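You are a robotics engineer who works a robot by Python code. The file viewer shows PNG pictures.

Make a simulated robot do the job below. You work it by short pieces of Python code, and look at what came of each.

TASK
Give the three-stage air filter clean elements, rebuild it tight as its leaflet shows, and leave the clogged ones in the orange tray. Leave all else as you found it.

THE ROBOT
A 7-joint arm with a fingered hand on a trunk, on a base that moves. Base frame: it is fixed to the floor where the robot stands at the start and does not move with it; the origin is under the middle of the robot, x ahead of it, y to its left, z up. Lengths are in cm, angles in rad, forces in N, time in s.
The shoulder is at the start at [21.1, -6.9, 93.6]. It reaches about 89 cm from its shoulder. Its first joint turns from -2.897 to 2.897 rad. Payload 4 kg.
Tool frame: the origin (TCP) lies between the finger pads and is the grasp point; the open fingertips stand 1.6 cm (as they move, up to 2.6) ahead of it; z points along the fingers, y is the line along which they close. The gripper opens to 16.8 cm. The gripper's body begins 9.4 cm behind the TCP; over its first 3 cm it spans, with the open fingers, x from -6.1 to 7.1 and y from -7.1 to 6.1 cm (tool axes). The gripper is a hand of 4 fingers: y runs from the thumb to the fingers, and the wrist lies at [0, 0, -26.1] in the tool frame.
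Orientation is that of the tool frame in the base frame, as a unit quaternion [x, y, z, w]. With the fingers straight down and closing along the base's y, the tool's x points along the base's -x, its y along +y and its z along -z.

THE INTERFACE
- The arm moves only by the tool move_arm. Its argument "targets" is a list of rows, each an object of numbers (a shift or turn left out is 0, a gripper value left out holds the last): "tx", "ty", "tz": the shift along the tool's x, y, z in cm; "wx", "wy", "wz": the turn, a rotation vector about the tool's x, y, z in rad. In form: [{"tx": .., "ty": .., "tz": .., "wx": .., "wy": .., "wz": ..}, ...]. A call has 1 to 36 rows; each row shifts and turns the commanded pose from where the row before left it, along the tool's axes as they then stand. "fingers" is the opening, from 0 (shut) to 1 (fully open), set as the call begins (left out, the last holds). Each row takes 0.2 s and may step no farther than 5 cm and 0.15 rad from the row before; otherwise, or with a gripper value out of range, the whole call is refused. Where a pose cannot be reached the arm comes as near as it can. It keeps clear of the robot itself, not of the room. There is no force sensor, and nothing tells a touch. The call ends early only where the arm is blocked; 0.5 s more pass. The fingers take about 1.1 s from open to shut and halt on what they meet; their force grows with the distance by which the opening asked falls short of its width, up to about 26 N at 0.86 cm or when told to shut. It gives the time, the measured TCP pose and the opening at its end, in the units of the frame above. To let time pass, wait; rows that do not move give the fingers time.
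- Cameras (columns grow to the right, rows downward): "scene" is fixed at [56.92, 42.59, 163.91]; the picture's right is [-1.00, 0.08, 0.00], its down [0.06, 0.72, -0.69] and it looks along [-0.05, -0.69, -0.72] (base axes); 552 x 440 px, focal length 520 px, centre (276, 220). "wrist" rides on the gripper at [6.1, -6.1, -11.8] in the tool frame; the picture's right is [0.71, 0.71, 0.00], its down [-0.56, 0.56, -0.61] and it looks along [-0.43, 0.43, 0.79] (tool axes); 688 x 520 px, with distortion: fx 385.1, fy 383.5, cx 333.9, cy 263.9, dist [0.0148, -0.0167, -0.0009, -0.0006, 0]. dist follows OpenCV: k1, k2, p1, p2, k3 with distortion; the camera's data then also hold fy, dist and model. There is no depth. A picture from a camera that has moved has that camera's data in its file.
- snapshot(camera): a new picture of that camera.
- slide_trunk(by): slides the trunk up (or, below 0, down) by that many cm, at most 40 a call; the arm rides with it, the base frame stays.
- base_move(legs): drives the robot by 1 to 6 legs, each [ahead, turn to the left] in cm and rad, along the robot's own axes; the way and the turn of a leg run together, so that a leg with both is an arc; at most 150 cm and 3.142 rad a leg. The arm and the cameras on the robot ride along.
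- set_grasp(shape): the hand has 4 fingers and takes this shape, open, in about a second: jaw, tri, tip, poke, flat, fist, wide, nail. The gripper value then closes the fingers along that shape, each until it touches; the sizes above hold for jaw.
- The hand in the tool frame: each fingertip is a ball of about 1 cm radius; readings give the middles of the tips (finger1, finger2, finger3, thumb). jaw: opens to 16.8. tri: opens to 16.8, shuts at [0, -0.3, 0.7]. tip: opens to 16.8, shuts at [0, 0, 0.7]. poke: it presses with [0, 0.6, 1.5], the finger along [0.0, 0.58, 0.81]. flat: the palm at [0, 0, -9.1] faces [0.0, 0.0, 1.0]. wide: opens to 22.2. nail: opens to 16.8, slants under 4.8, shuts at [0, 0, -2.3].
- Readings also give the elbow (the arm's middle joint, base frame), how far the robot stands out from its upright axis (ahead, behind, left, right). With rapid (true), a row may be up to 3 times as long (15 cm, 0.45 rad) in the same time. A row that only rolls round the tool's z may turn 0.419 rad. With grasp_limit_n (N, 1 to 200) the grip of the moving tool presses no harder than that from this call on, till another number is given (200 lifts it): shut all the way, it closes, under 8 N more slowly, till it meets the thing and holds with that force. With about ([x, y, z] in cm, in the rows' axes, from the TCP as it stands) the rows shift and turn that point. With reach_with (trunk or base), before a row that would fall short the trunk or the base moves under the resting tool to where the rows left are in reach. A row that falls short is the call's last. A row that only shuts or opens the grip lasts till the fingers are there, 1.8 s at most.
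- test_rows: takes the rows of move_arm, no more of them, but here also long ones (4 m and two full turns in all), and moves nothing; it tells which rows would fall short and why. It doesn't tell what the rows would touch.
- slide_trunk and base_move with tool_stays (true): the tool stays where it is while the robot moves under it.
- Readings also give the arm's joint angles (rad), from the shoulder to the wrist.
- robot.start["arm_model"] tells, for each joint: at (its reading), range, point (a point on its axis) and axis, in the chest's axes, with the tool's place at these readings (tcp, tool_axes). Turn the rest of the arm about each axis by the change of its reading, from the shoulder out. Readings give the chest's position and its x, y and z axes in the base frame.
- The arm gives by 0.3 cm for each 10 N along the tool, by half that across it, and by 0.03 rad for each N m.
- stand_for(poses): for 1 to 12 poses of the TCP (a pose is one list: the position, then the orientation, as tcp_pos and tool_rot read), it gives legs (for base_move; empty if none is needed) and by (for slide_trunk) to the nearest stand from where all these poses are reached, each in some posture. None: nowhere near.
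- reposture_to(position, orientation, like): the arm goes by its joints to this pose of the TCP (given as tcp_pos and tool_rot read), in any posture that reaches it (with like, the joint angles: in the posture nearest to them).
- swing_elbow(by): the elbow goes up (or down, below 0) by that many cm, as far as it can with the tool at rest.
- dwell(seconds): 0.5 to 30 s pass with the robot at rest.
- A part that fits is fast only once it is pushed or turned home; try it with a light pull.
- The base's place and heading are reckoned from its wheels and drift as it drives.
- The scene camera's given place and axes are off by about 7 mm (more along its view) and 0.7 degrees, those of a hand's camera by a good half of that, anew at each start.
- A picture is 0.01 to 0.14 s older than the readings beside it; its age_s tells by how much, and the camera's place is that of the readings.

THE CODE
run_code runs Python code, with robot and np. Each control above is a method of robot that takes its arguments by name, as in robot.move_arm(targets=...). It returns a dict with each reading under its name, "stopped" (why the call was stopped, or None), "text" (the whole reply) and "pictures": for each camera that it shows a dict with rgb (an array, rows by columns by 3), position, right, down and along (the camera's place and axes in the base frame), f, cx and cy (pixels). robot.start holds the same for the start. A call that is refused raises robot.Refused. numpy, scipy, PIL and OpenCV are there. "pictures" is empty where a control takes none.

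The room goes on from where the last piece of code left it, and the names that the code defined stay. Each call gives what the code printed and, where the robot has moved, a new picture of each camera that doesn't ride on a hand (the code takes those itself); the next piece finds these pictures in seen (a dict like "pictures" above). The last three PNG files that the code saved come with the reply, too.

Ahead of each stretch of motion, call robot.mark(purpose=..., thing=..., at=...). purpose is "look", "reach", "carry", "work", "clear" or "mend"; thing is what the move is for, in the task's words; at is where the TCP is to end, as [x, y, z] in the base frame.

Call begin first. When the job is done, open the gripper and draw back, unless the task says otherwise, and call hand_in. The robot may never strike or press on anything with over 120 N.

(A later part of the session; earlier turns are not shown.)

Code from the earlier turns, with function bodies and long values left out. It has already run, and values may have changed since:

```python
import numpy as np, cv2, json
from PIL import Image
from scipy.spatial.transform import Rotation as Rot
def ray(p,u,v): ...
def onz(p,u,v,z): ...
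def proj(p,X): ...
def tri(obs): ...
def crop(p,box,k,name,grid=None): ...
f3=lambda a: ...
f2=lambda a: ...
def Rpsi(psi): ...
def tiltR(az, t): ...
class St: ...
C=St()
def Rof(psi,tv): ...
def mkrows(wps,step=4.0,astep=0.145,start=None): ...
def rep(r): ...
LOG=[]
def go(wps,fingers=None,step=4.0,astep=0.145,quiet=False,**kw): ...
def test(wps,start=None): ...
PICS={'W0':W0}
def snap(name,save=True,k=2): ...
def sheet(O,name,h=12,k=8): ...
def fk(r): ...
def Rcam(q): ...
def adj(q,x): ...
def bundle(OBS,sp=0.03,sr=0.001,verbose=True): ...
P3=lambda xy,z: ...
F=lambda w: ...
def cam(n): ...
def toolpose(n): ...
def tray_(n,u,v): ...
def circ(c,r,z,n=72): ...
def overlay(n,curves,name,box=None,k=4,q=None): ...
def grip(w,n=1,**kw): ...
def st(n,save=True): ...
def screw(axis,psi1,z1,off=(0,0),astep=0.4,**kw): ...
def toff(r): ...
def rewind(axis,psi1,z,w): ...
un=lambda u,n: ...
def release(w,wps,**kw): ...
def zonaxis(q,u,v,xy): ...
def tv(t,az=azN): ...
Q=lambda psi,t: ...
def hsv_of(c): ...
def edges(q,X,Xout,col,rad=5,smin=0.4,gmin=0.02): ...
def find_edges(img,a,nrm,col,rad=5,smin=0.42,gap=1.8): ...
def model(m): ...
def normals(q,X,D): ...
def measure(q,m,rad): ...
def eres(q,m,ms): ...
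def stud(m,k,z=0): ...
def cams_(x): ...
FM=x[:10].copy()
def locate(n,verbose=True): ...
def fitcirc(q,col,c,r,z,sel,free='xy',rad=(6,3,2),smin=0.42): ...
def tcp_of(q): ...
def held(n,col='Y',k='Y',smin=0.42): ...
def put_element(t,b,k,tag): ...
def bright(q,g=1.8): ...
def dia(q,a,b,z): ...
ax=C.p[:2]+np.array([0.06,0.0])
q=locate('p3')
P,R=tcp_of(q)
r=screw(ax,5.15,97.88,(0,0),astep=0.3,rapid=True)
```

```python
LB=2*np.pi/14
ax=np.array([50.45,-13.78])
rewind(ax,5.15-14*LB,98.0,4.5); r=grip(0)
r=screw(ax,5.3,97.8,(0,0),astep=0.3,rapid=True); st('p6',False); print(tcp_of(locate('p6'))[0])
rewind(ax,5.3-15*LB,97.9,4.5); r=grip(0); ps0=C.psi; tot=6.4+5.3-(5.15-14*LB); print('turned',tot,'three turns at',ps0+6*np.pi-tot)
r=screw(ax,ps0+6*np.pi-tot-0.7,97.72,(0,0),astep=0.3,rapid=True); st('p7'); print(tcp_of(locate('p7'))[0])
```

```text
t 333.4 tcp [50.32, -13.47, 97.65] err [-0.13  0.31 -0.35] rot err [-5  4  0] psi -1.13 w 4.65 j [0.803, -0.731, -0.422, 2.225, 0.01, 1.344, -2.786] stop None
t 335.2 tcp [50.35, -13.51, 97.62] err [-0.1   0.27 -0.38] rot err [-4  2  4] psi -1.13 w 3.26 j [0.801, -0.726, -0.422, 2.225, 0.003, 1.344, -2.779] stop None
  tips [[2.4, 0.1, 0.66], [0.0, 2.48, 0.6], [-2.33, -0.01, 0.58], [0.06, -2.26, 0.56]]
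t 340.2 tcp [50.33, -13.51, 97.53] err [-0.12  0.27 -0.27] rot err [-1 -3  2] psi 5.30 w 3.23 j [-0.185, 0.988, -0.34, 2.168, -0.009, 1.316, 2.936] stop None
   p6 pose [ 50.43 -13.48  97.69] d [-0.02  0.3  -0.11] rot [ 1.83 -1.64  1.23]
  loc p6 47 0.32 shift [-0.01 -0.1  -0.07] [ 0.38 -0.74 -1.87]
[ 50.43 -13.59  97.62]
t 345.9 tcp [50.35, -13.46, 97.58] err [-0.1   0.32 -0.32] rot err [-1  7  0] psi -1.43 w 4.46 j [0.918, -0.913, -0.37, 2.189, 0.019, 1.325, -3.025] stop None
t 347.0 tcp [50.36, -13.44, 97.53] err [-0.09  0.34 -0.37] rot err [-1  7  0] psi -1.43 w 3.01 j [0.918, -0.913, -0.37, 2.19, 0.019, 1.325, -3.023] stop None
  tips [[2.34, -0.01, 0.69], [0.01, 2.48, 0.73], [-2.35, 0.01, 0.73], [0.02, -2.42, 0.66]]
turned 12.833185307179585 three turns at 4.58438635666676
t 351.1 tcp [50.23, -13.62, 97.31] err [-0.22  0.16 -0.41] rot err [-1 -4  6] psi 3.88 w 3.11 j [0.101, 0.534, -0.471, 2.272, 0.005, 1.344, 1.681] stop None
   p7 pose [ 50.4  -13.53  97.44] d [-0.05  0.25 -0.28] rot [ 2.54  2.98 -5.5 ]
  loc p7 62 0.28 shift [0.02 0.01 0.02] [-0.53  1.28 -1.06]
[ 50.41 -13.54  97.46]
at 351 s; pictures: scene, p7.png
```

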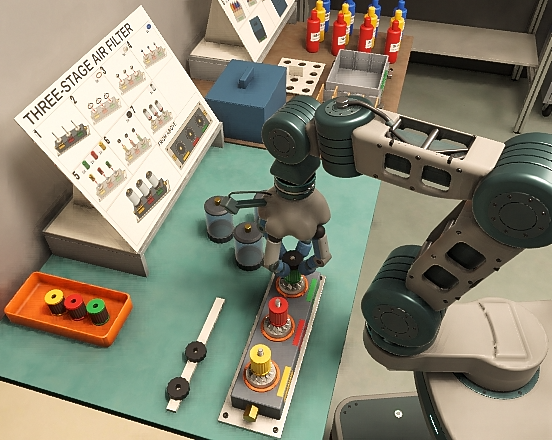

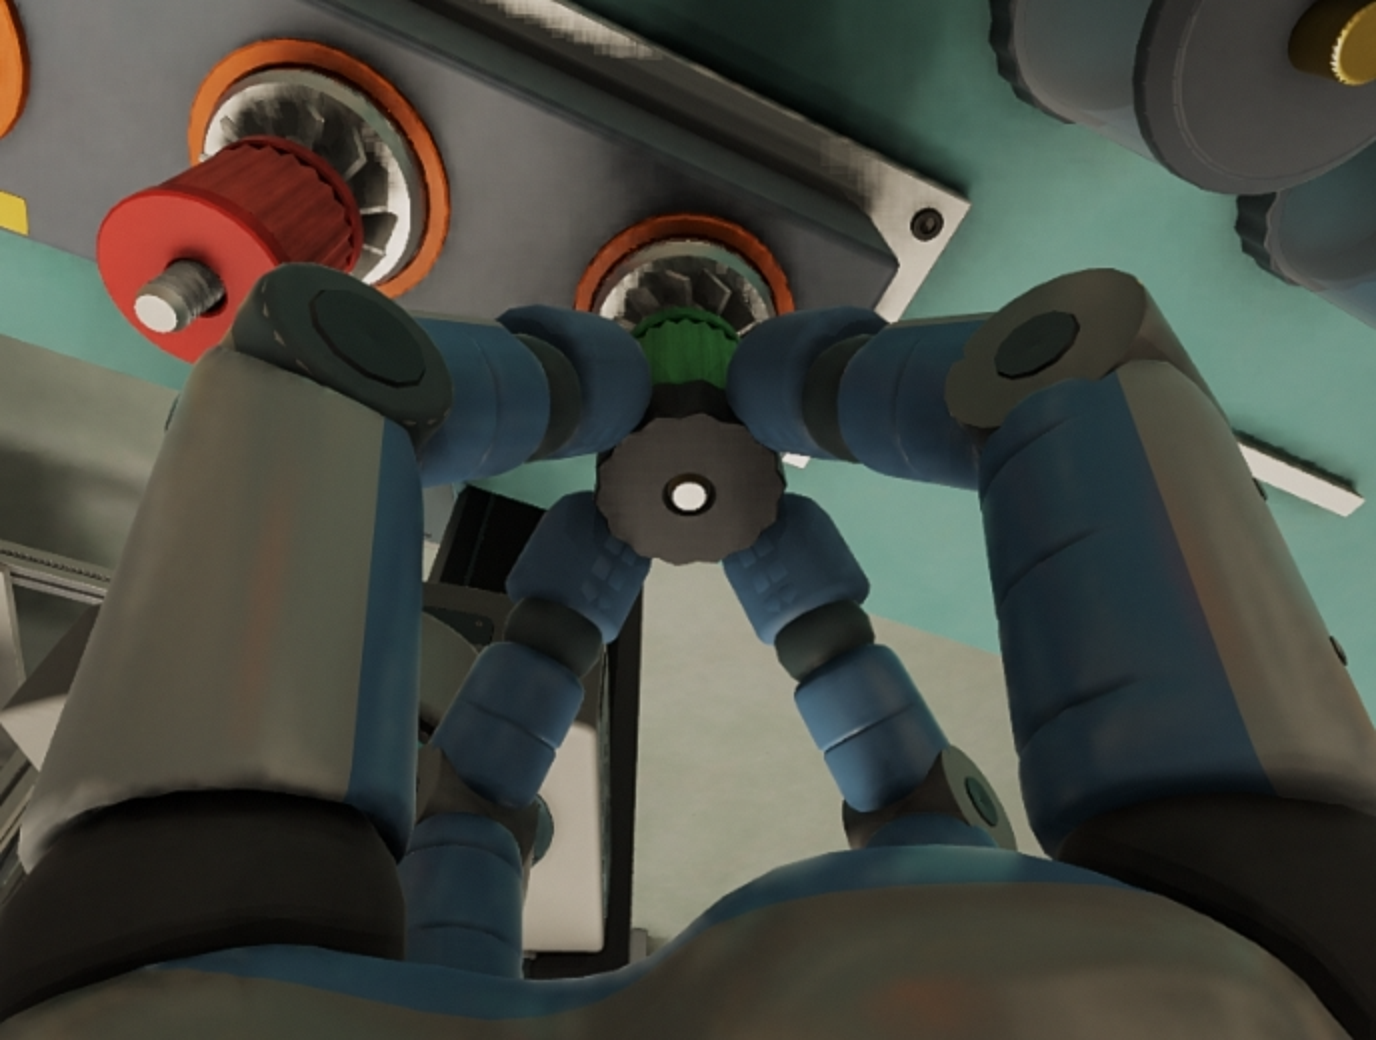

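```python
def lag(r,n):
    Rm=Rot.from_quat(r['tool_rot']).as_matrix(); e=Rot.from_matrix(Rof(C.psi,C.tv).T@Rm).as_rotvec()[2]
    P,R=toolpose(n); e2=Rot.from_matrix(PICS[n]['cR'].T@R).as_rotvec()[2]; return -(e+e2)/2
def strip(ns,name,box=(285,175,405,295),k=4,g=1.8):
    W=(box[2]-box[0])*k;H=(box[3]-box[1])*k; im=Image.new('RGB',(W*min(3,len(ns)),H*((len(ns)+2)//3)))
    for i,n in enumerate(ns):
        im.paste(Image.fromarray(bright(PICS[n],g)['rgb']).crop(box).resize((W,H),Image.BICUBIC),(i%3*W,i//3*H))
    im.save(name)
ns=['p7']
for i,ps in enumerate((4.4,4.7,4.95)):
    r=screw(ax,ps,97.72,(0,0),astep=0.11); n='p8%d'%i; snap(n,False); ns.append(n); L=lag(r,n); print('lag',round(L,4),r['fingertips'])
    if L>0.018: break
strip(ns,'strip.png')
```

```text
t 352.6 tcp [50.32, -13.44, 97.49] err [-0.13  0.34 -0.23] rot err [ 2 -1  1] psi 4.40 w 3.1 j [0.045, 0.637, -0.452, 2.253, -0.009, 1.344, 2.159] stop None
lag -0.0008 [[2.12, 0.01, 0.58], [-0.01, 1.96, 0.46], [-1.97, -0.02, 0.47], [0.01, -2.04, 0.4]]
t 353.7 tcp [50.32, -13.44, 97.48] err [-0.13  0.34 -0.24] rot err [ 1 -1  2] psi 4.70 w 3.1 j [0.0, 0.714, -0.435, 2.241, -0.01, 1.335, 2.429] stop None
lag -0.0014 [[2.12, 0.01, 0.58], [-0.01, 1.96, 0.46], [-1.97, -0.02, 0.47], [-0.02, -2.05, 0.45]]
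t 354.8 tcp [50.34, -13.37, 97.47] err [-0.11  0.41 -0.25] rot err [-2 -1 -2] psi 4.95 w 3.1 j [-0.04, 0.77, -0.414, 2.227, -0.005, 1.332, 2.655] stop None
lag 0.0028 [[2.24, 0.01, 0.45], [-0.01, 1.96, 0.46], [-1.91, 0.02, 0.45], [0.0, -1.99, 0.51]]
at 355 s; pictures: scene, strip.png
```

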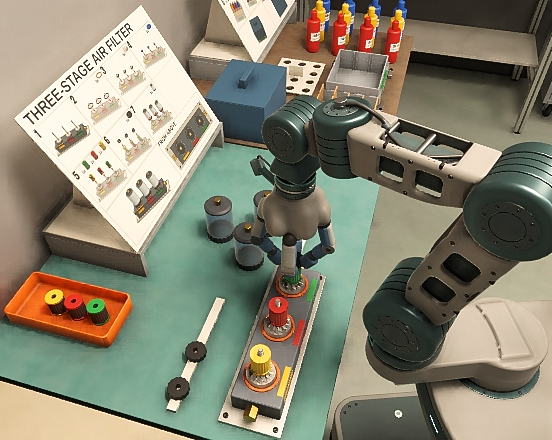

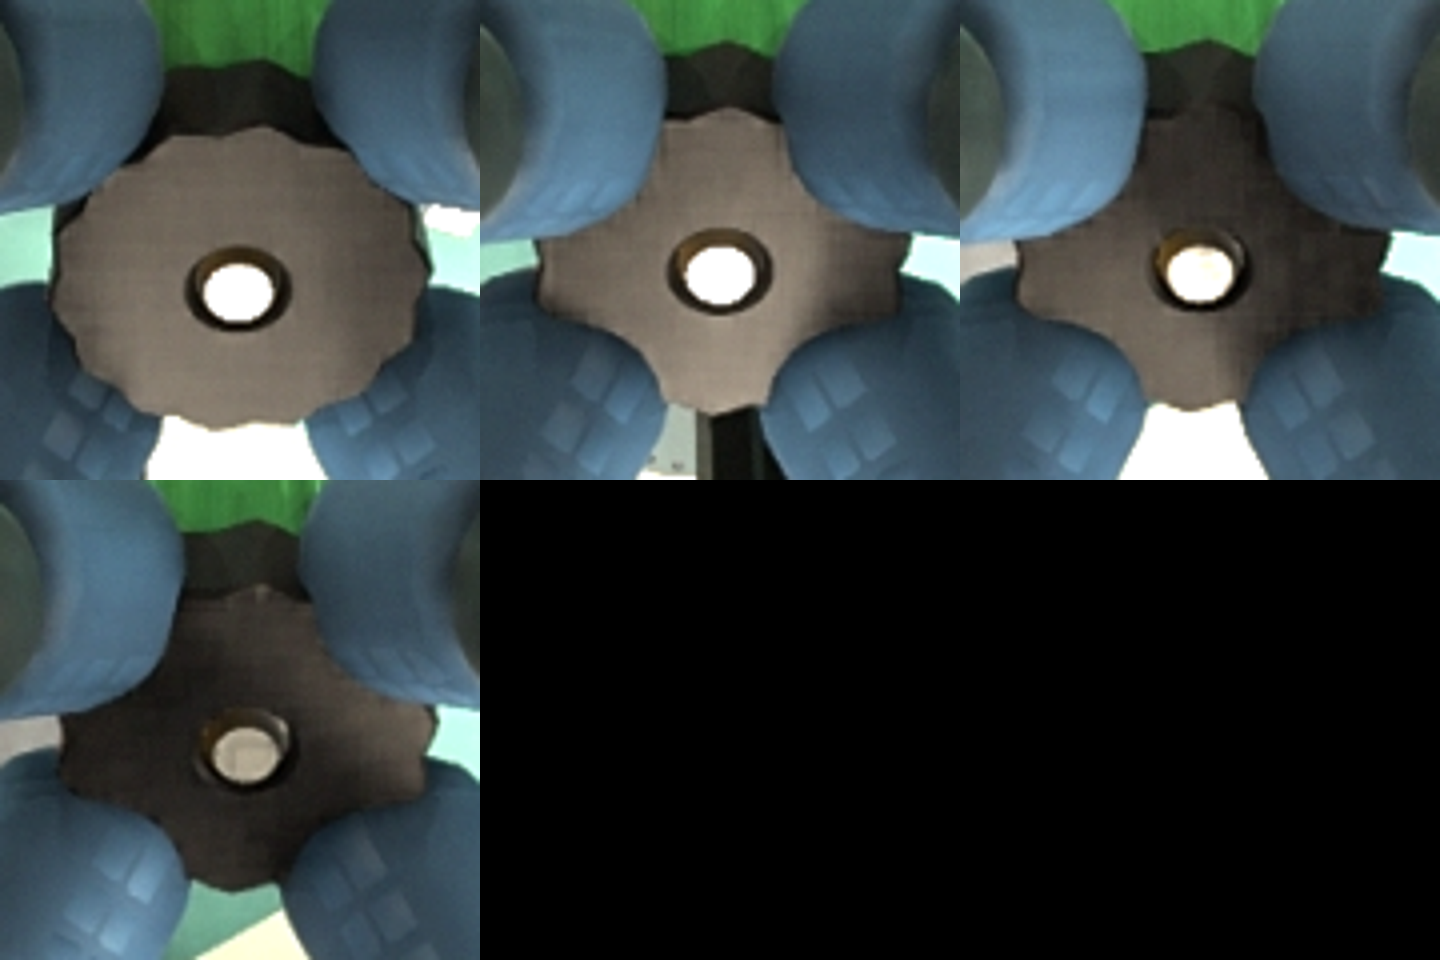

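```python
st('p83'); q=locate('p83'); P,R=tcp_of(q); print(P,P-C.p)
for n in ('p7','p80','p81','p82'): print(n,tcp_of(locate(n,False))[0])
strip(['f3','p7','p80','p81','p82','h2'],'strip.png',box=(265,100,425,300),k=3,g=1.6)
crop(seen['scene'],(250,215,335,305),12,'sc.png')
```

```text
p83 pose [ 50.42 -13.54  97.65] d [-0.03  0.24 -0.07] rot [1.8  1.62 3.39]
  loc p83 38 0.34 shift [ 0.02  0.06 -0.01] [-1.07  0.07 -1.22]
[ 50.44 -13.47  97.65] [-0.01  0.31 -0.07]
p7 [ 50.41 -13.54  97.46]
p80 [ 50.38 -13.51  97.66]
p81 [ 50.39 -13.51  97.72]
p82 [ 50.44 -13.47  97.64]
at 355 s; pictures: p83.png, strip.png, sc.png
```

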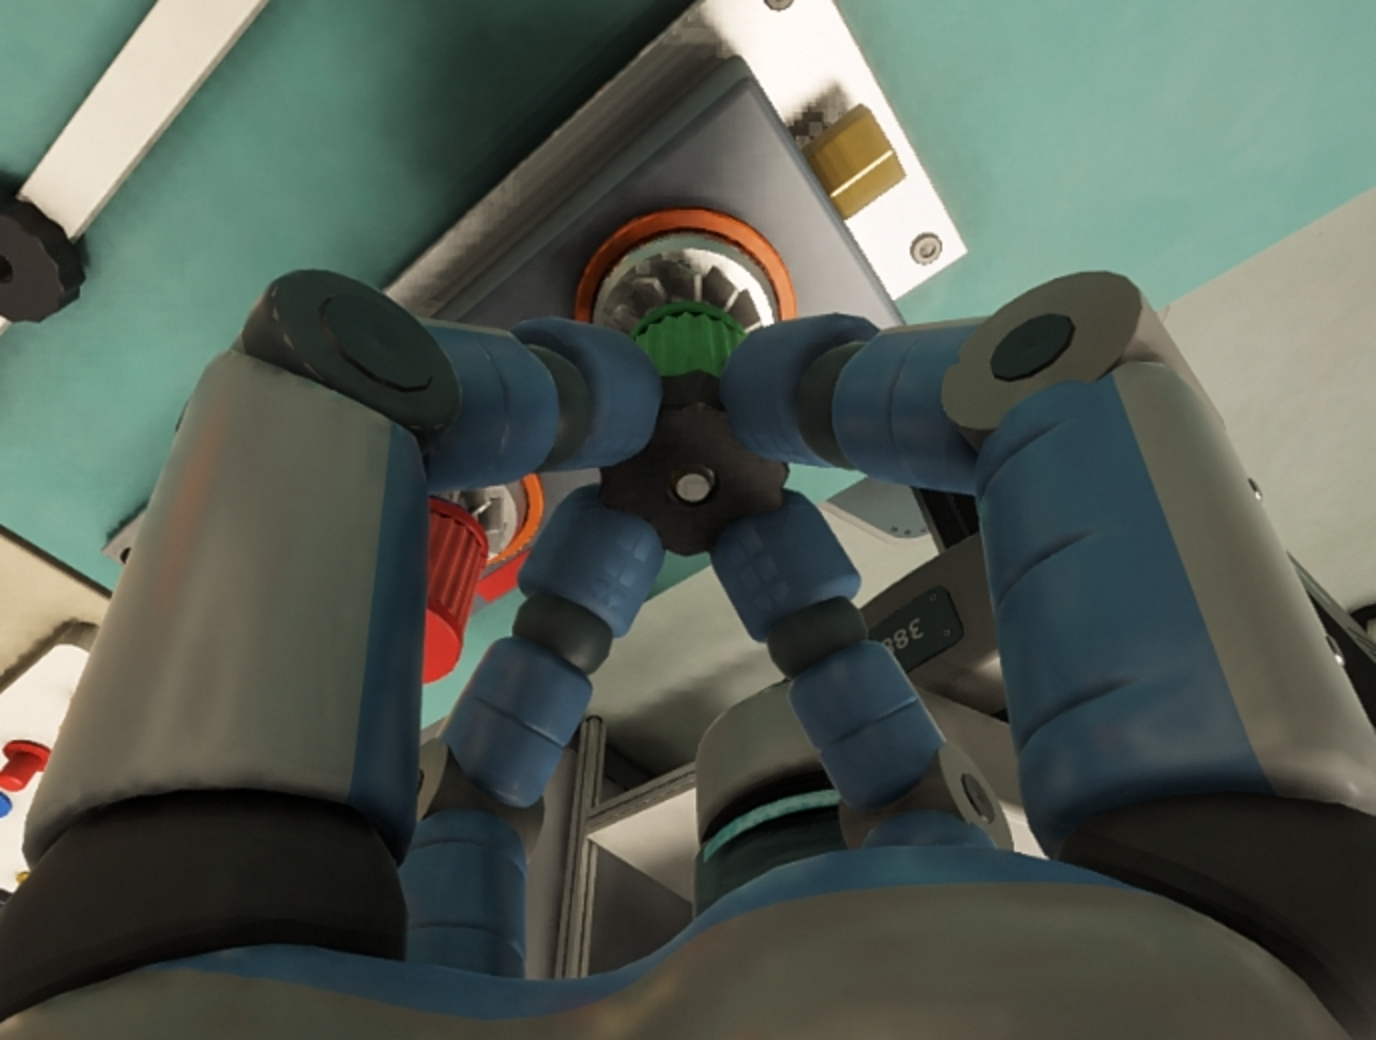

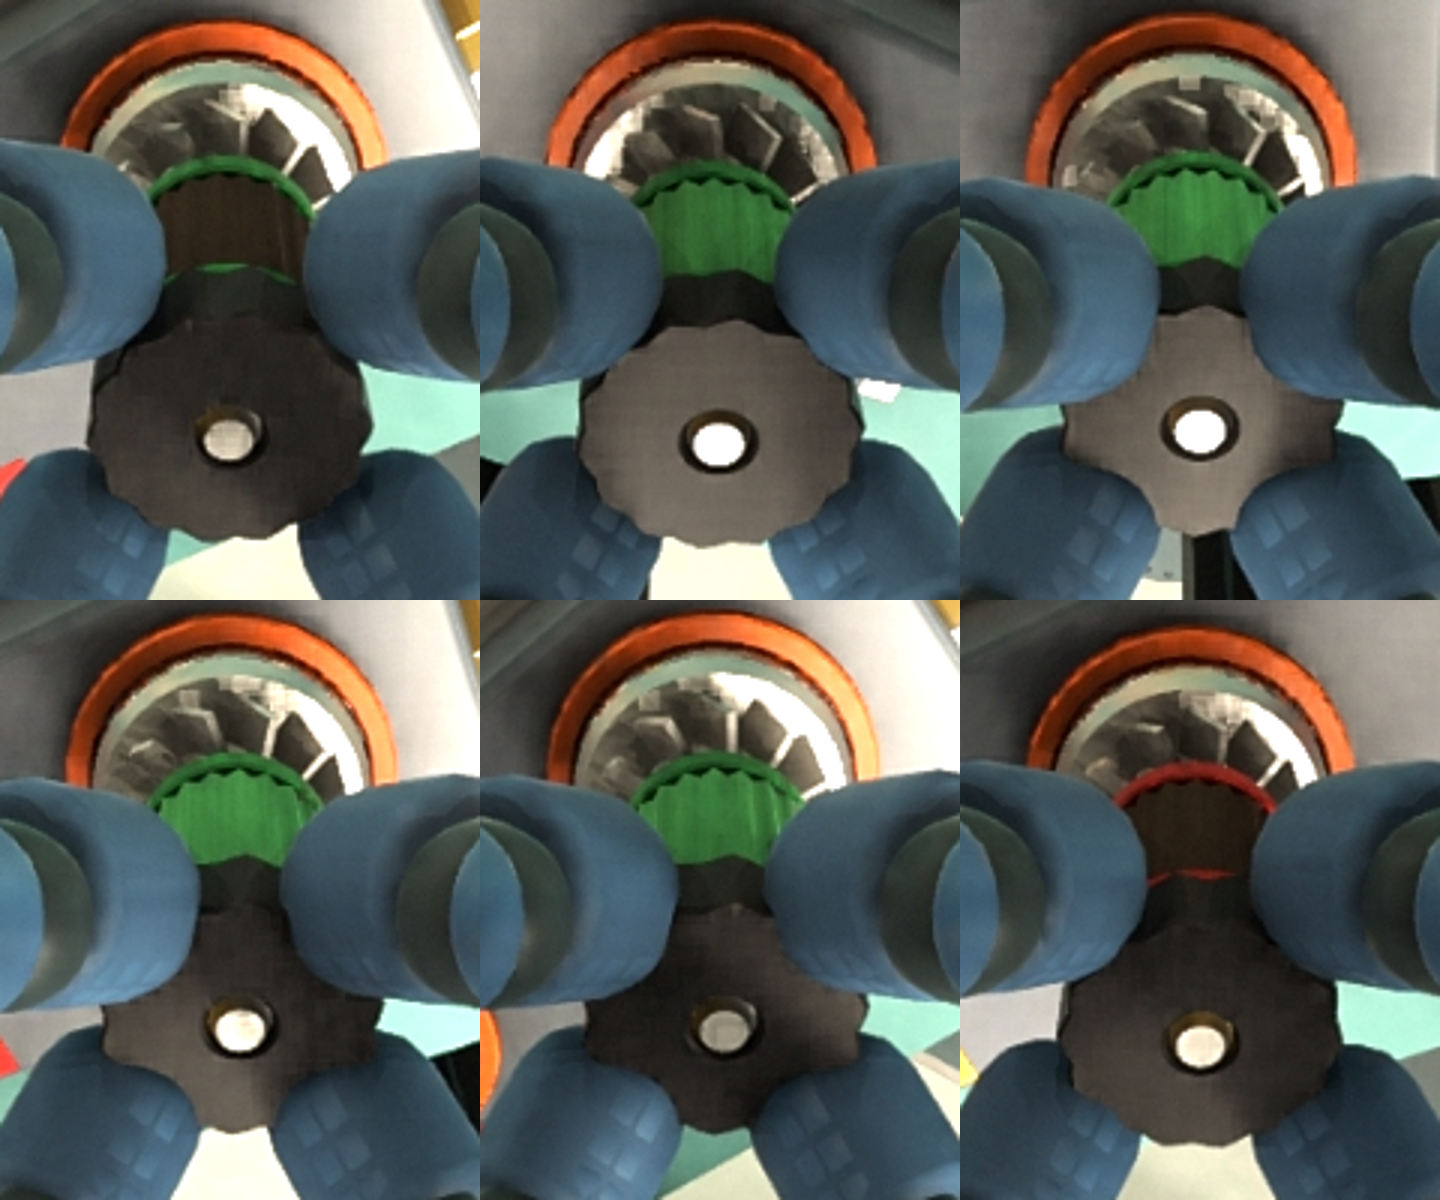

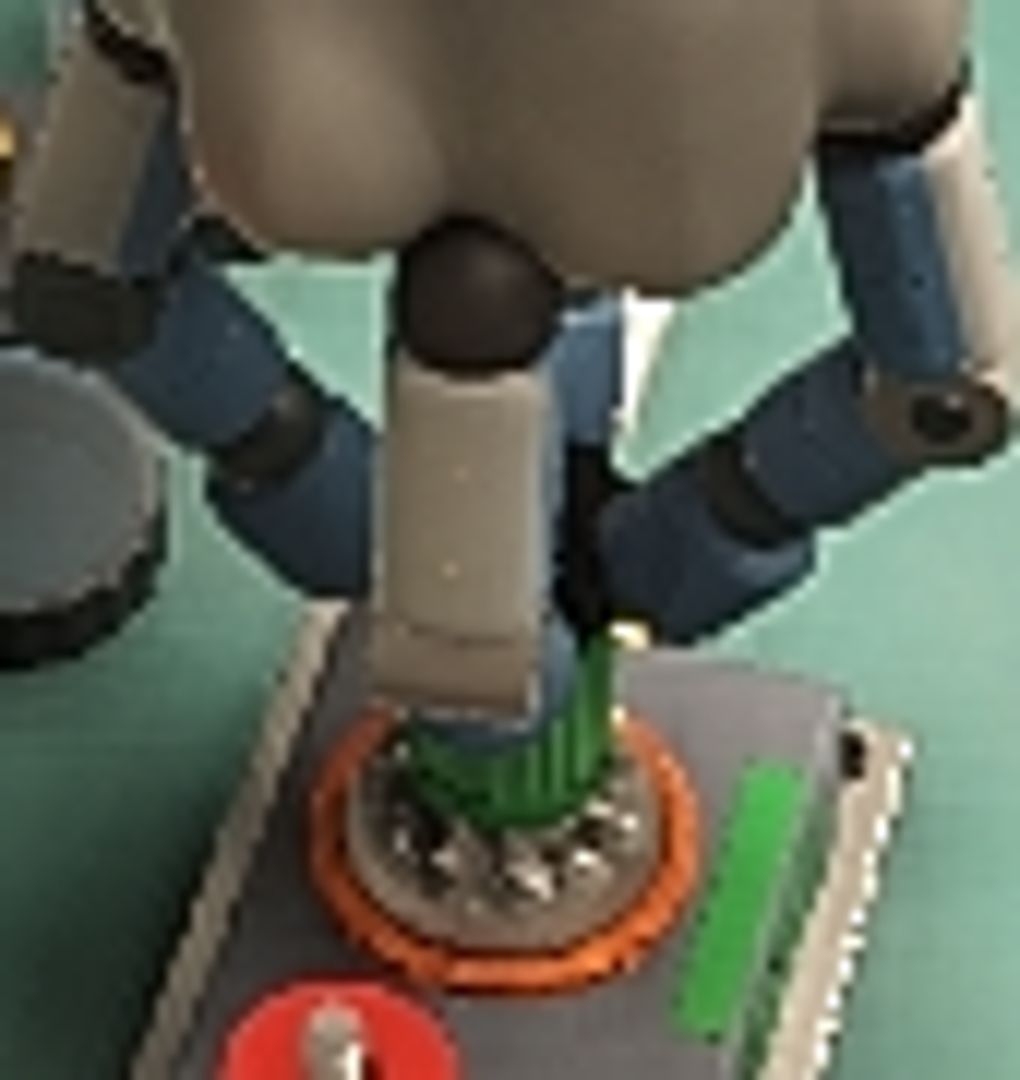

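```python
def tipov(n,name,box=(230,130,460,350),k=4):
    q=cam(n); P,R=toolpose(n); cur=[]
    for t in PICS[n]['tips']:
        c=P+R@np.array(t); v=c-q['position']; v/=np.linalg.norm(v); a=np.cross(v,[0,0,1.]); a/=np.linalg.norm(a); b=np.cross(v,a)
        th=np.linspace(0,2*np.pi,60)[:,None]; cur+= [c+0.95*(a*np.cos(th)+b*np.sin(th)),c[None]]
    overlay(n,cur,name,box,k,q=bright(q,1.5))
tipov('p0','t1.png'); tipov('p7','t2.png'); tipov('p83','t3.png')
```

```text
at 355 s; pictures: t1.png, t2.png, t3.png
```

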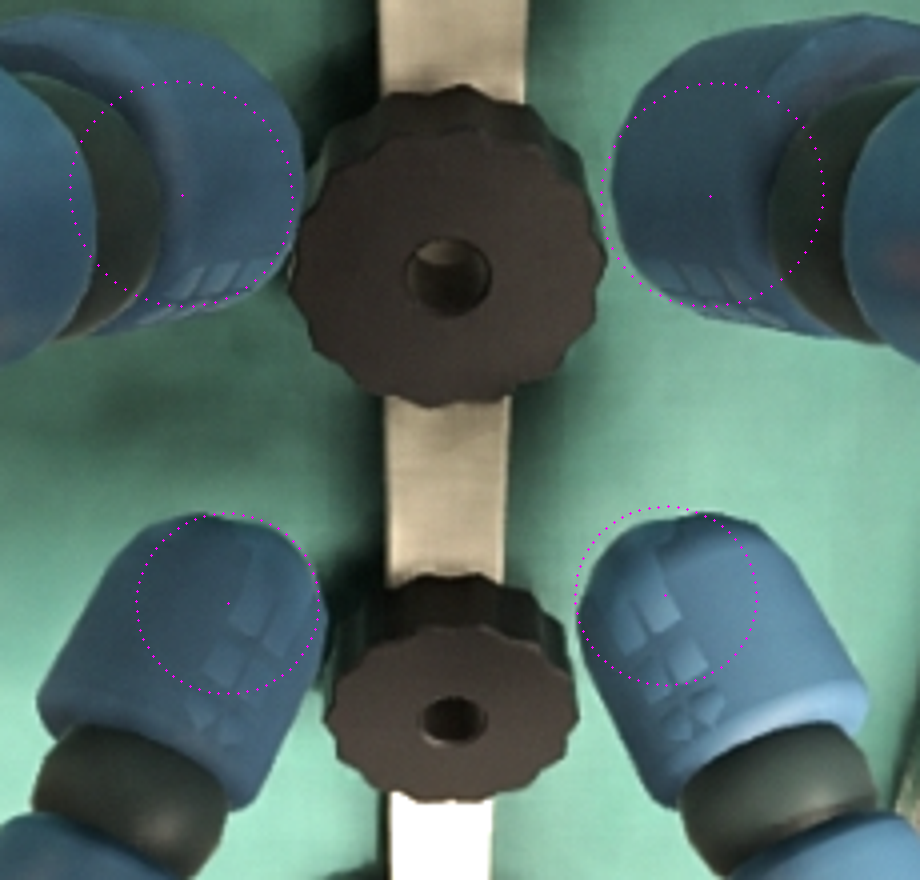

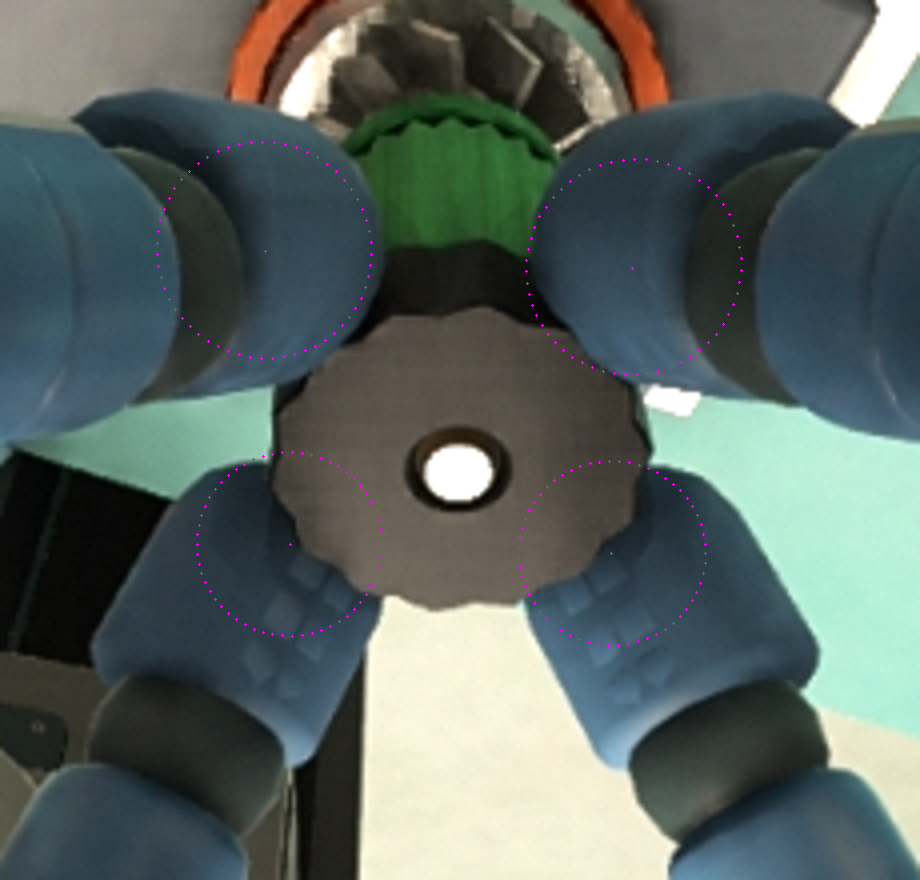

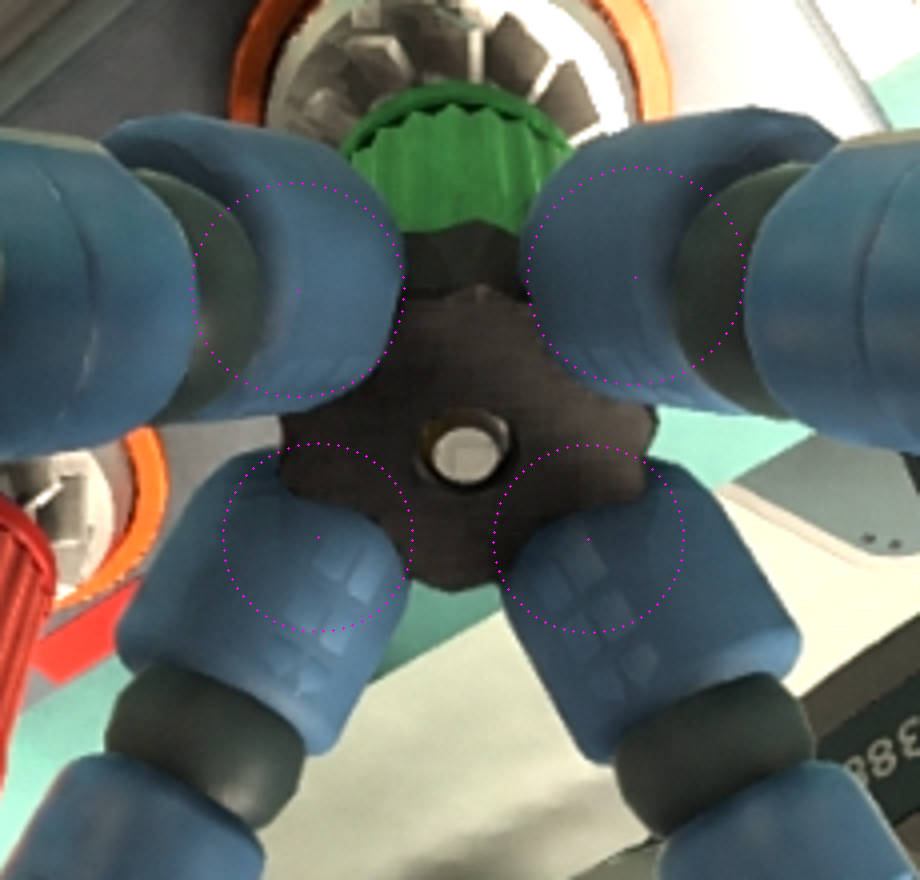

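```python
def polar(n,z,c=None,r0=1.2,r1=2.1,g=2.0):
    q=locate(n,False); c=stud(FM,c or 'G')[:2]; a=np.radians(np.linspace(-180,180,1440)); rr=np.linspace(r1,r0,110)
    X=np.stack([c[0]+rr[:,None]*np.cos(a),c[1]+rr[:,None]*np.sin(a),np.full((110,1440),z)],-1).reshape(-1,3)
    uv=proj(q,X).reshape(110,1440,2).astype(np.float32)
    return cv2.remap(bright(q,g)['rgb'],uv[...,0],uv[...,1],cv2.INTER_CUBIC)
Image.fromarray(np.concatenate([np.pad(polar(n,97.66),((0,6),(0,0),(0,0))) for n in ('f1','f2','p7','p80','p81','p82')],0)).save('polar.png')
for e in LOG[-5:]: print(e[1],e[3]['grip_width'],e[3]['fingertips'])
print(C.last['text'])
```

```text
5.3 3.23 [[2.4, 0.1, 0.66], [-0.02, 2.36, 0.59], [-2.33, 0.05, 0.77], [0.06, -2.26, 0.56]]
3.8843863566667602 3.11 [[2.25, -0.01, 0.58], [-0.03, 2.37, 0.61], [-2.35, 0.01, 0.73], [0.02, -2.42, 0.66]]
4.4 3.1 [[2.12, 0.01, 0.58], [-0.01, 1.96, 0.46], [-1.97, -0.02, 0.47], [0.01, -2.04, 0.4]]
4.7 3.1 [[2.12, 0.01, 0.58], [-0.01, 1.96, 0.46], [-1.97, -0.02, 0.47], [-0.02, -2.05, 0.45]]
4.95 3.1 [[2.24, 0.01, 0.45], [-0.01, 1.96, 0.46], [-1.91, 0.02, 0.45], [0.0, -1.99, 0.51]]
clock: 354.8
tcp_pos: [50.34, -13.37, 97.47]
tool_rot: [-0.619, 0.785, 0.001, 0.0]
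grip_width: 3.1
shape: jaw
fingertips: [[2.24, 0.01, 0.45], [-0.01, 1.96, 0.46], [-1.91, 0.02, 0.45], [0.0, -1.99, 0.51]]
joint angles: [-0.04, 0.77, -0.414, 2.227, -0.005, 1.332, 2.655]
elbow: [28.91, 5.49, 126.95]
joints allow a turn about the tool's z of: [0.349, -6.283]
trunk travel left (down, up): [-49.8, 9.2]
robot x, y, heading: [12.14, 0.47, 0.001]
stands out: [45.9, 25.5, 26.7, 26.7]
chest position: [11.75, 0.05, 101.6]
chest axes: [[1.0, 0.0011, 0.0003], [-0.0011, 1.0, -0.0003], [-0.0003, 0.0003, 1.0]]
at 355 s; pictures: polar.png
```

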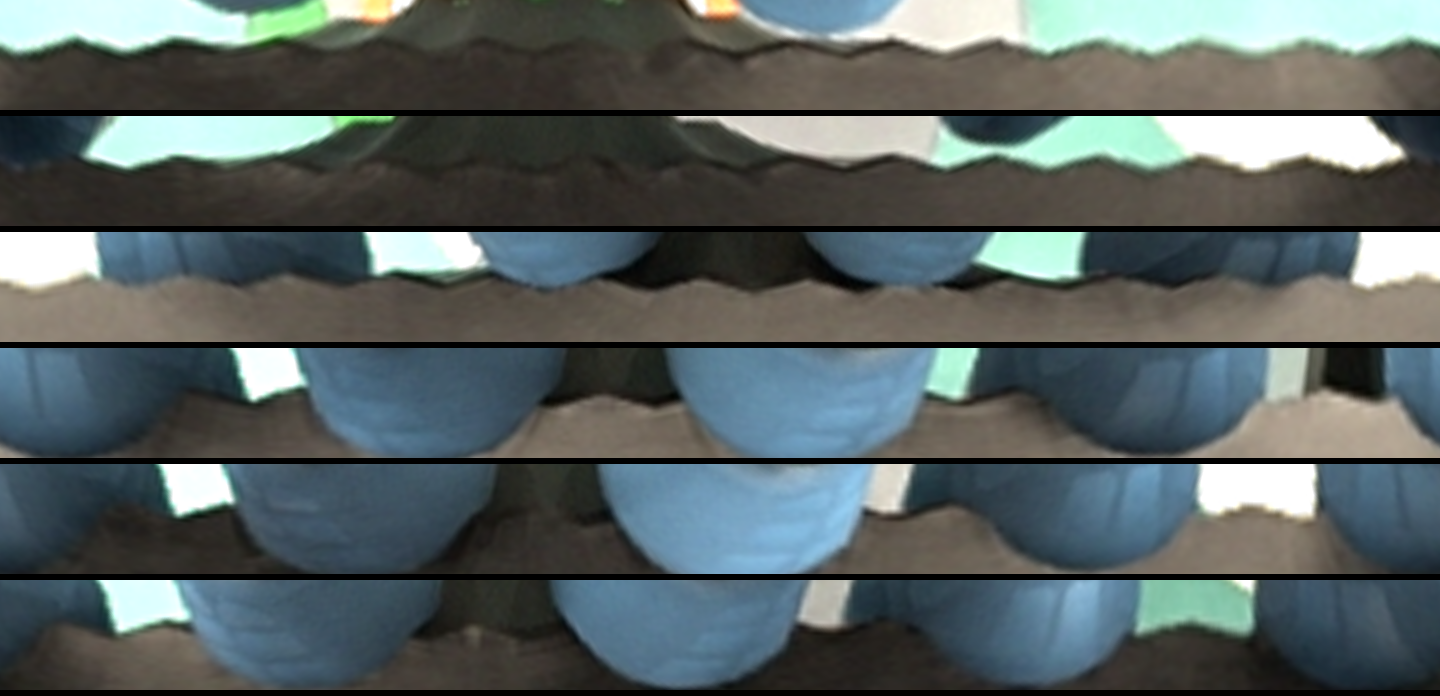

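```python
Image.fromarray(np.concatenate([np.pad(polar(n,92.8,'G',0.9,2.6,1.6),((0,6),(0,0),(0,0))) for n in ('p2','p3','p5','p6','p7','p80','p81','p82')],0)[:,300:1000]).resize((1400,1392),Image.BICUBIC).save('polar.png')
```

```text
at 355 s; pictures: polar.png
```

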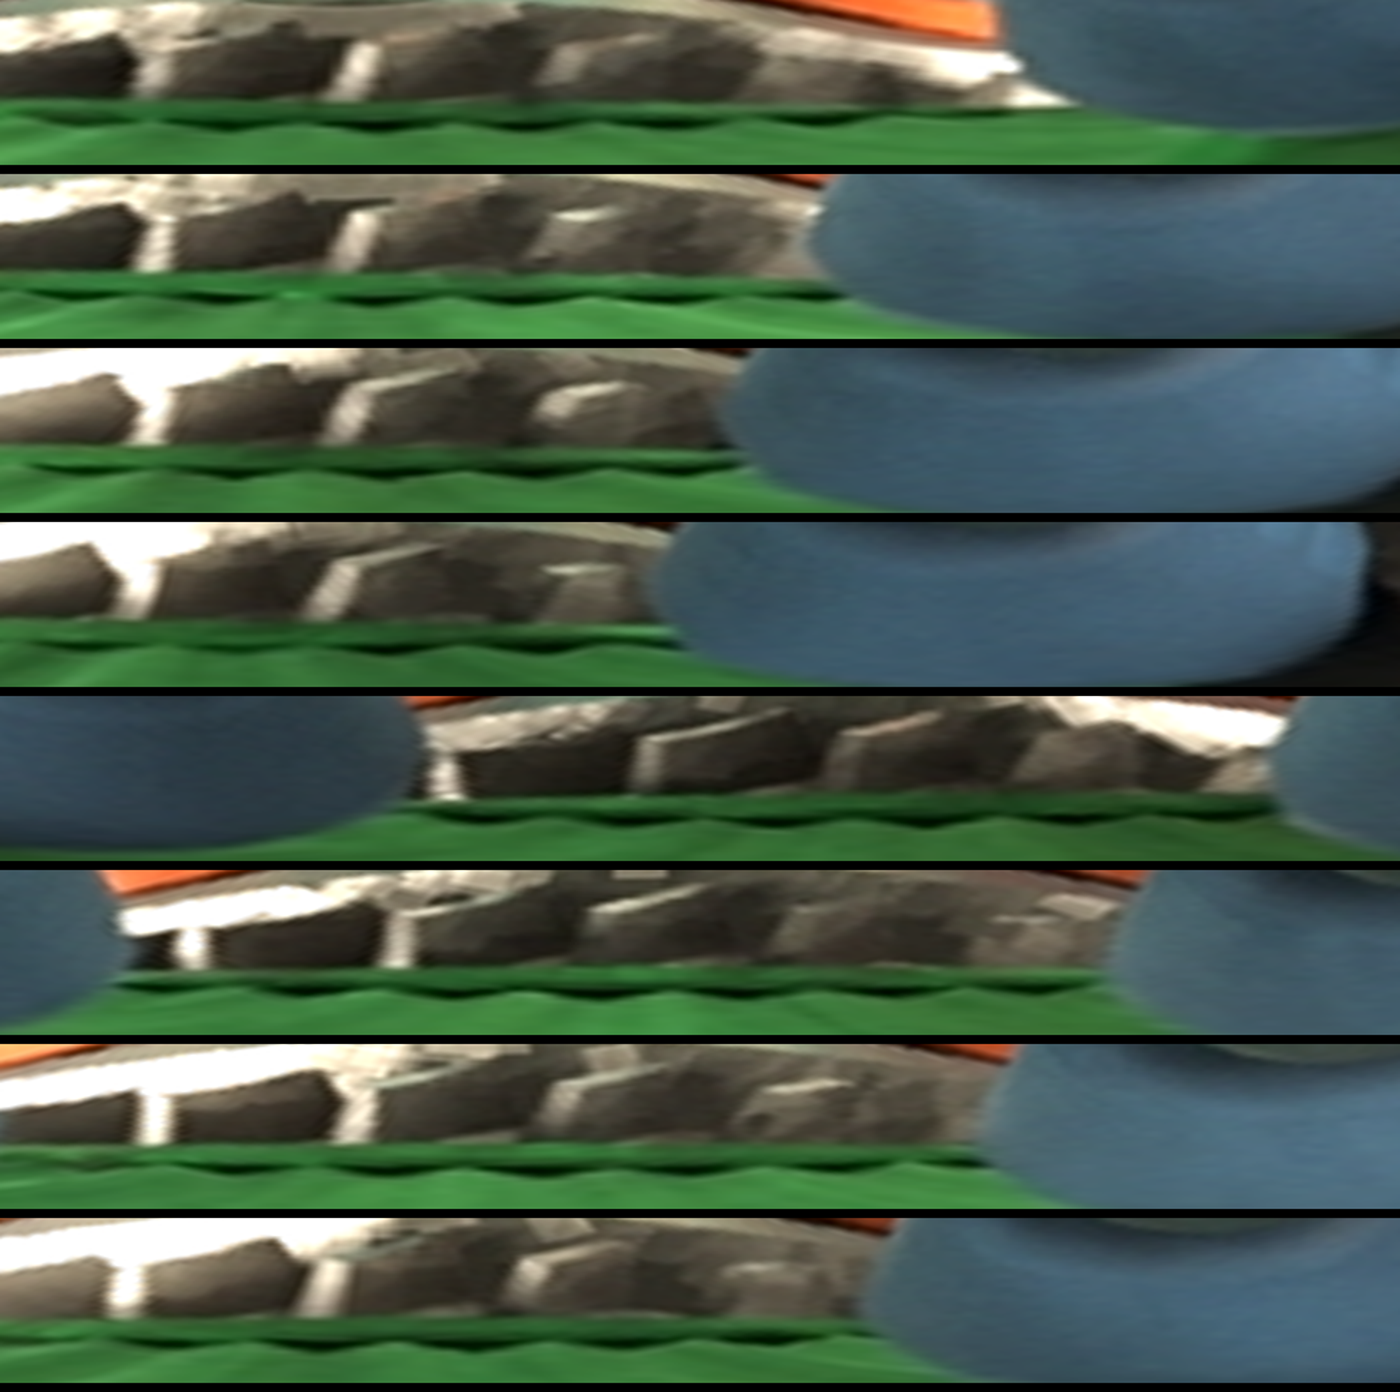

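```python
rewind(ax,C.psi-5*LB,97.85,4.5); st('p9'); print(C.last['fingertips'])
r=grip(0); st('p10'); print(tcp_of(locate('p10'))[0])
```

```text
t 357.6 tcp [50.23, -13.54, 97.51] err [-0.22  0.24 -0.34] rot err [ -5  -3 -10] psi 2.71 w 4.38 j [0.295, 0.173, -0.527, 2.302, 0.026, 1.365, 0.635] stop None
   p9 pose [ 50.35 -13.45  97.68] d [-0.1   0.33 -0.17] rot [-5.31  1.8   9.05]
[[3.18, 0.06, 0.65], [0.02, 3.13, 0.63], [-3.2, 0.04, 0.67], [-0.03, -3.19, 0.72]]
t 358.7 tcp [50.36, -13.47, 97.4] err [-0.09  0.31 -0.45] rot err [-2 -2 -2] psi 2.71 w 2.97 j [0.295, 0.176, -0.525, 2.304, 0.024, 1.363, 0.642] stop None
  tips [[2.48, -0.07, 0.49], [-0.05, 2.37, 0.74], [-2.35, -0.05, 0.66], [-0.06, -2.25, 0.58]]
   p10 pose [ 50.18 -13.64  97.64] d [-0.27  0.14 -0.21] rot [-3.87  1.96  1.81]
  loc p10 41 0.27 shift [ 0.12  0.1  -0.06] [ 0.76  0.64 -0.8 ]
[ 50.3  -13.53  97.57]
at 359 s; pictures: scene, p9.png, p10.png
```

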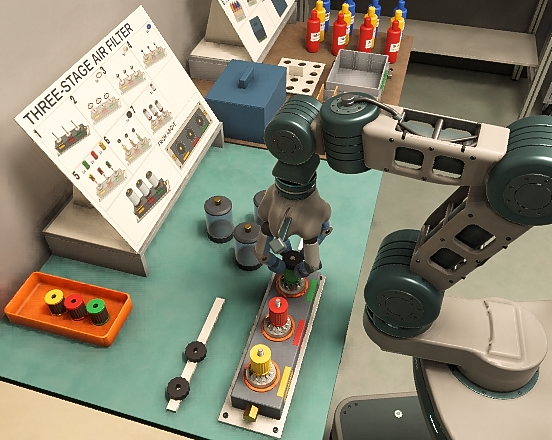

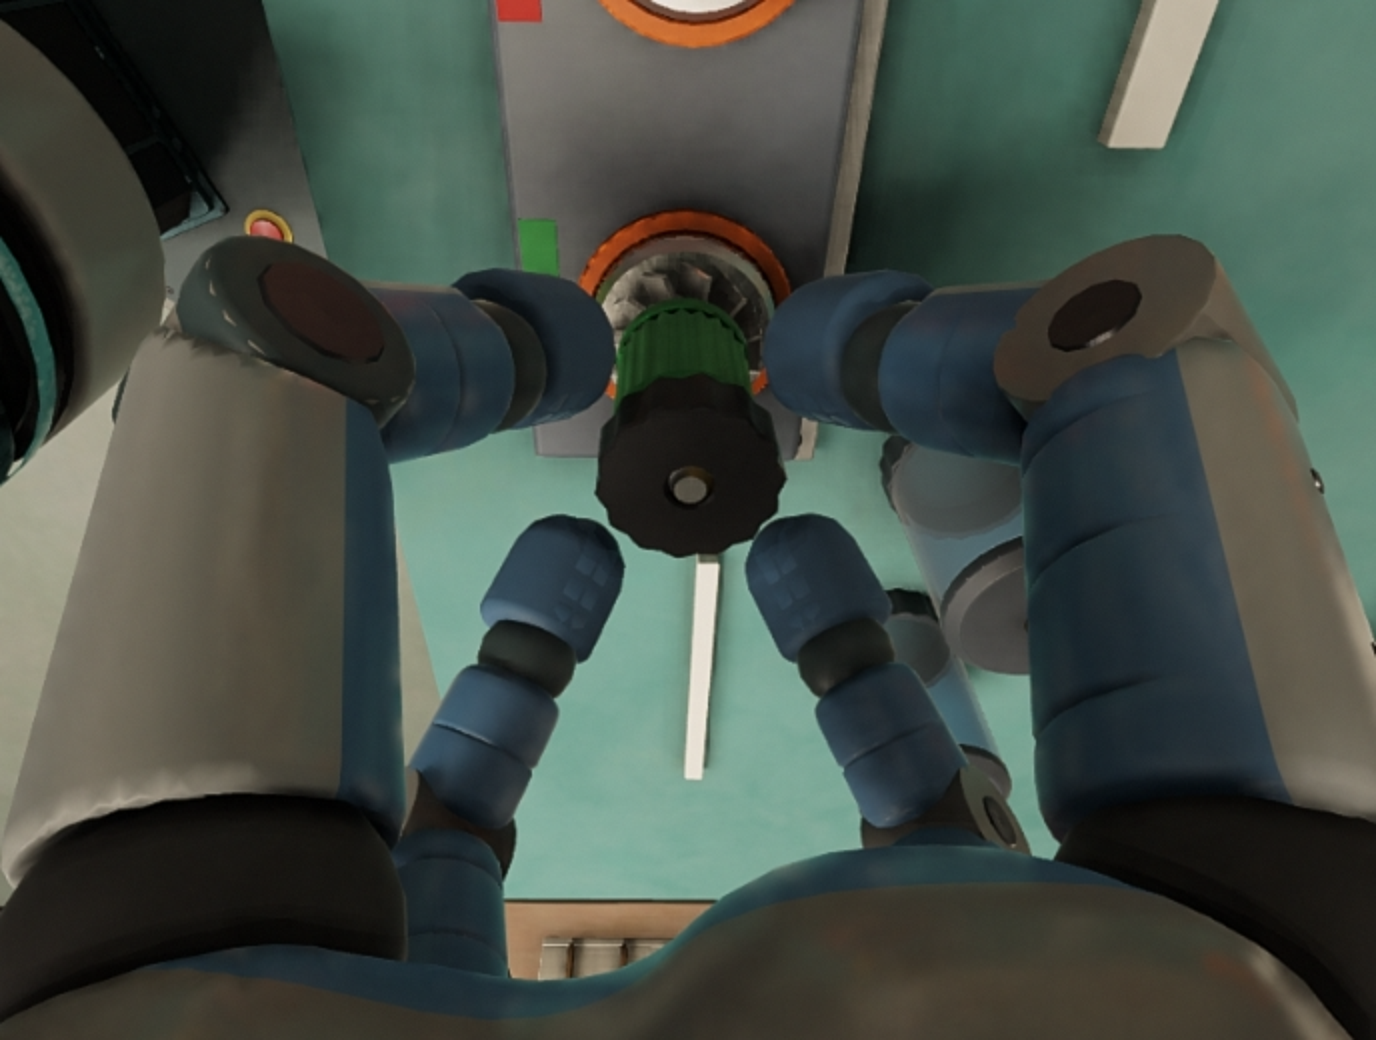

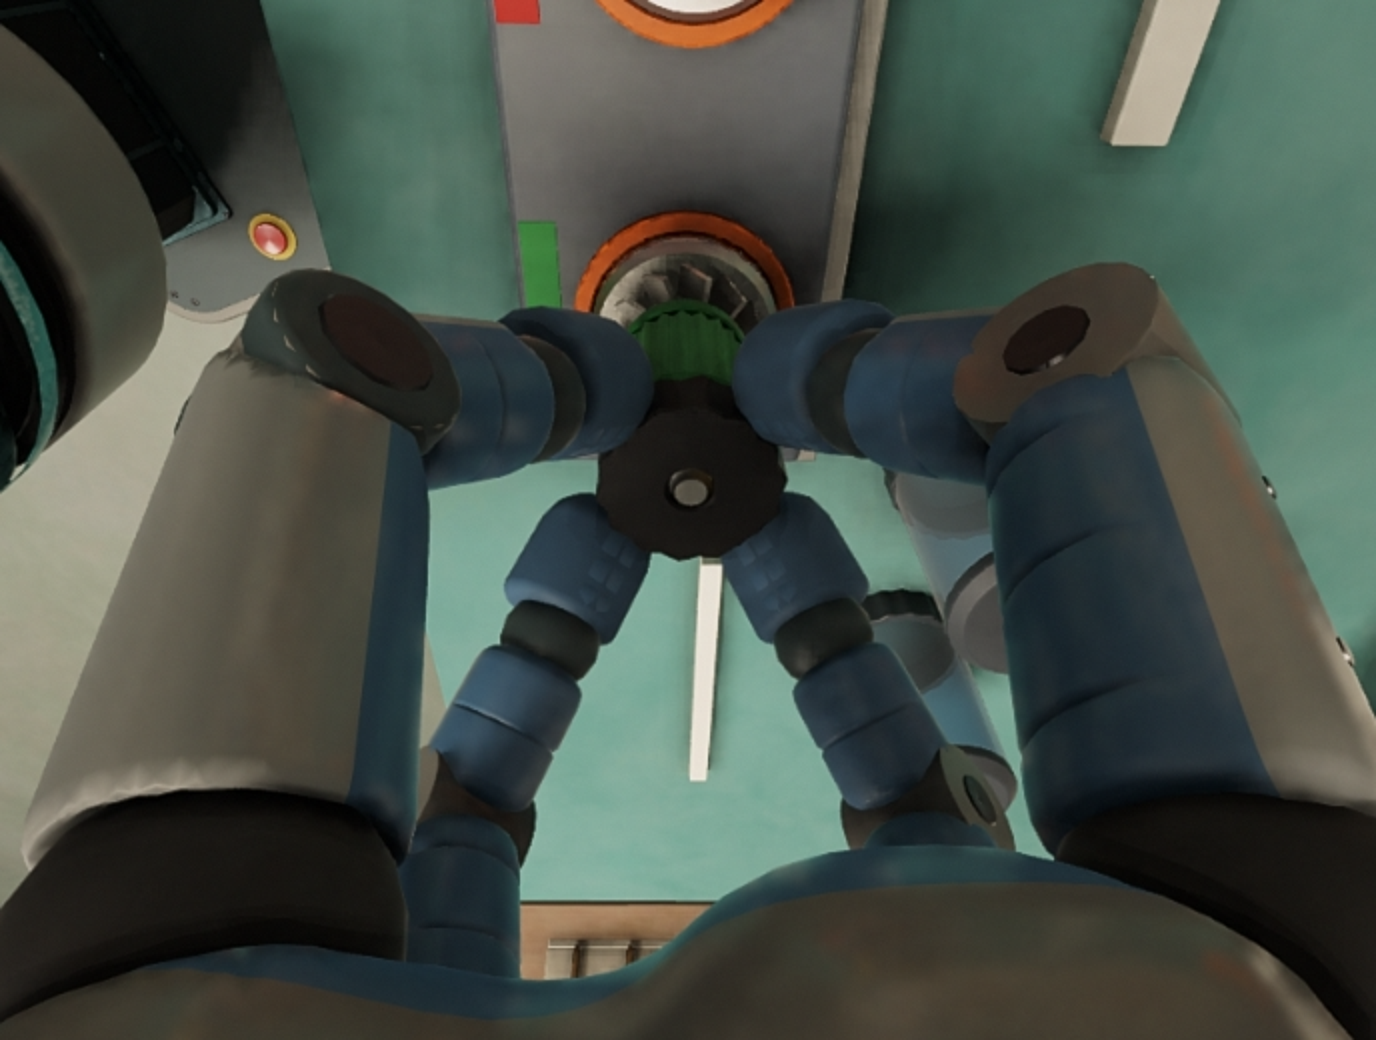

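```python
ns=['p9','p10']
for i in range(3):
    r=screw(ax,C.psi+0.14,97.8,(0,0),astep=0.075); n='p11%d'%i; snap(n,False); ns.append(n); L=lag(r,n); print('lag',round(L,4),r['fingertips'])
    if L>0.018: break
Image.fromarray(np.concatenate([np.pad(polar(n,97.66),((0,6),(0,0),(0,0))) for n in ['p82']+ns],0)).save('polar.png')
strip(ns[1:],'strip.png')
```

```text
t 359.6 tcp [50.37, -13.45, 97.39] err [-0.08  0.33 -0.41] rot err [ 0  0 -5] psi 2.85 w 3.0 j [0.274, 0.227, -0.525, 2.302, 0.002, 1.361, 0.768] stop None
lag 0.0064 [[2.35, 0.06, 0.6], [-0.05, 2.37, 0.74], [-2.35, -0.05, 0.66], [-0.06, -2.25, 0.58]]
t 360.4 tcp [50.37, -13.46, 97.38] err [-0.08  0.32 -0.42] rot err [-4  0 -1] psi 2.99 w 3.0 j [0.248, 0.267, -0.522, 2.3, 0.012, 1.36, 0.887] stop None
lag 0.0021 [[2.35, 0.06, 0.6], [-0.05, 2.37, 0.74], [-2.35, -0.05, 0.66], [-0.06, -2.25, 0.58]]
t 361.1 tcp [50.38, -13.46, 97.37] err [-0.07  0.32 -0.43] rot err [-2 -4 -2] psi 3.13 w 3.01 j [0.222, 0.307, -0.51, 2.293, 0.024, 1.358, 1.0] stop None
lag 0.0035 [[2.35, 0.06, 0.6], [-0.05, 2.43, 0.64], [-2.35, -0.05, 0.66], [-0.06, -2.25, 0.58]]
at 361 s; pictures: scene, polar.png, strip.png
```

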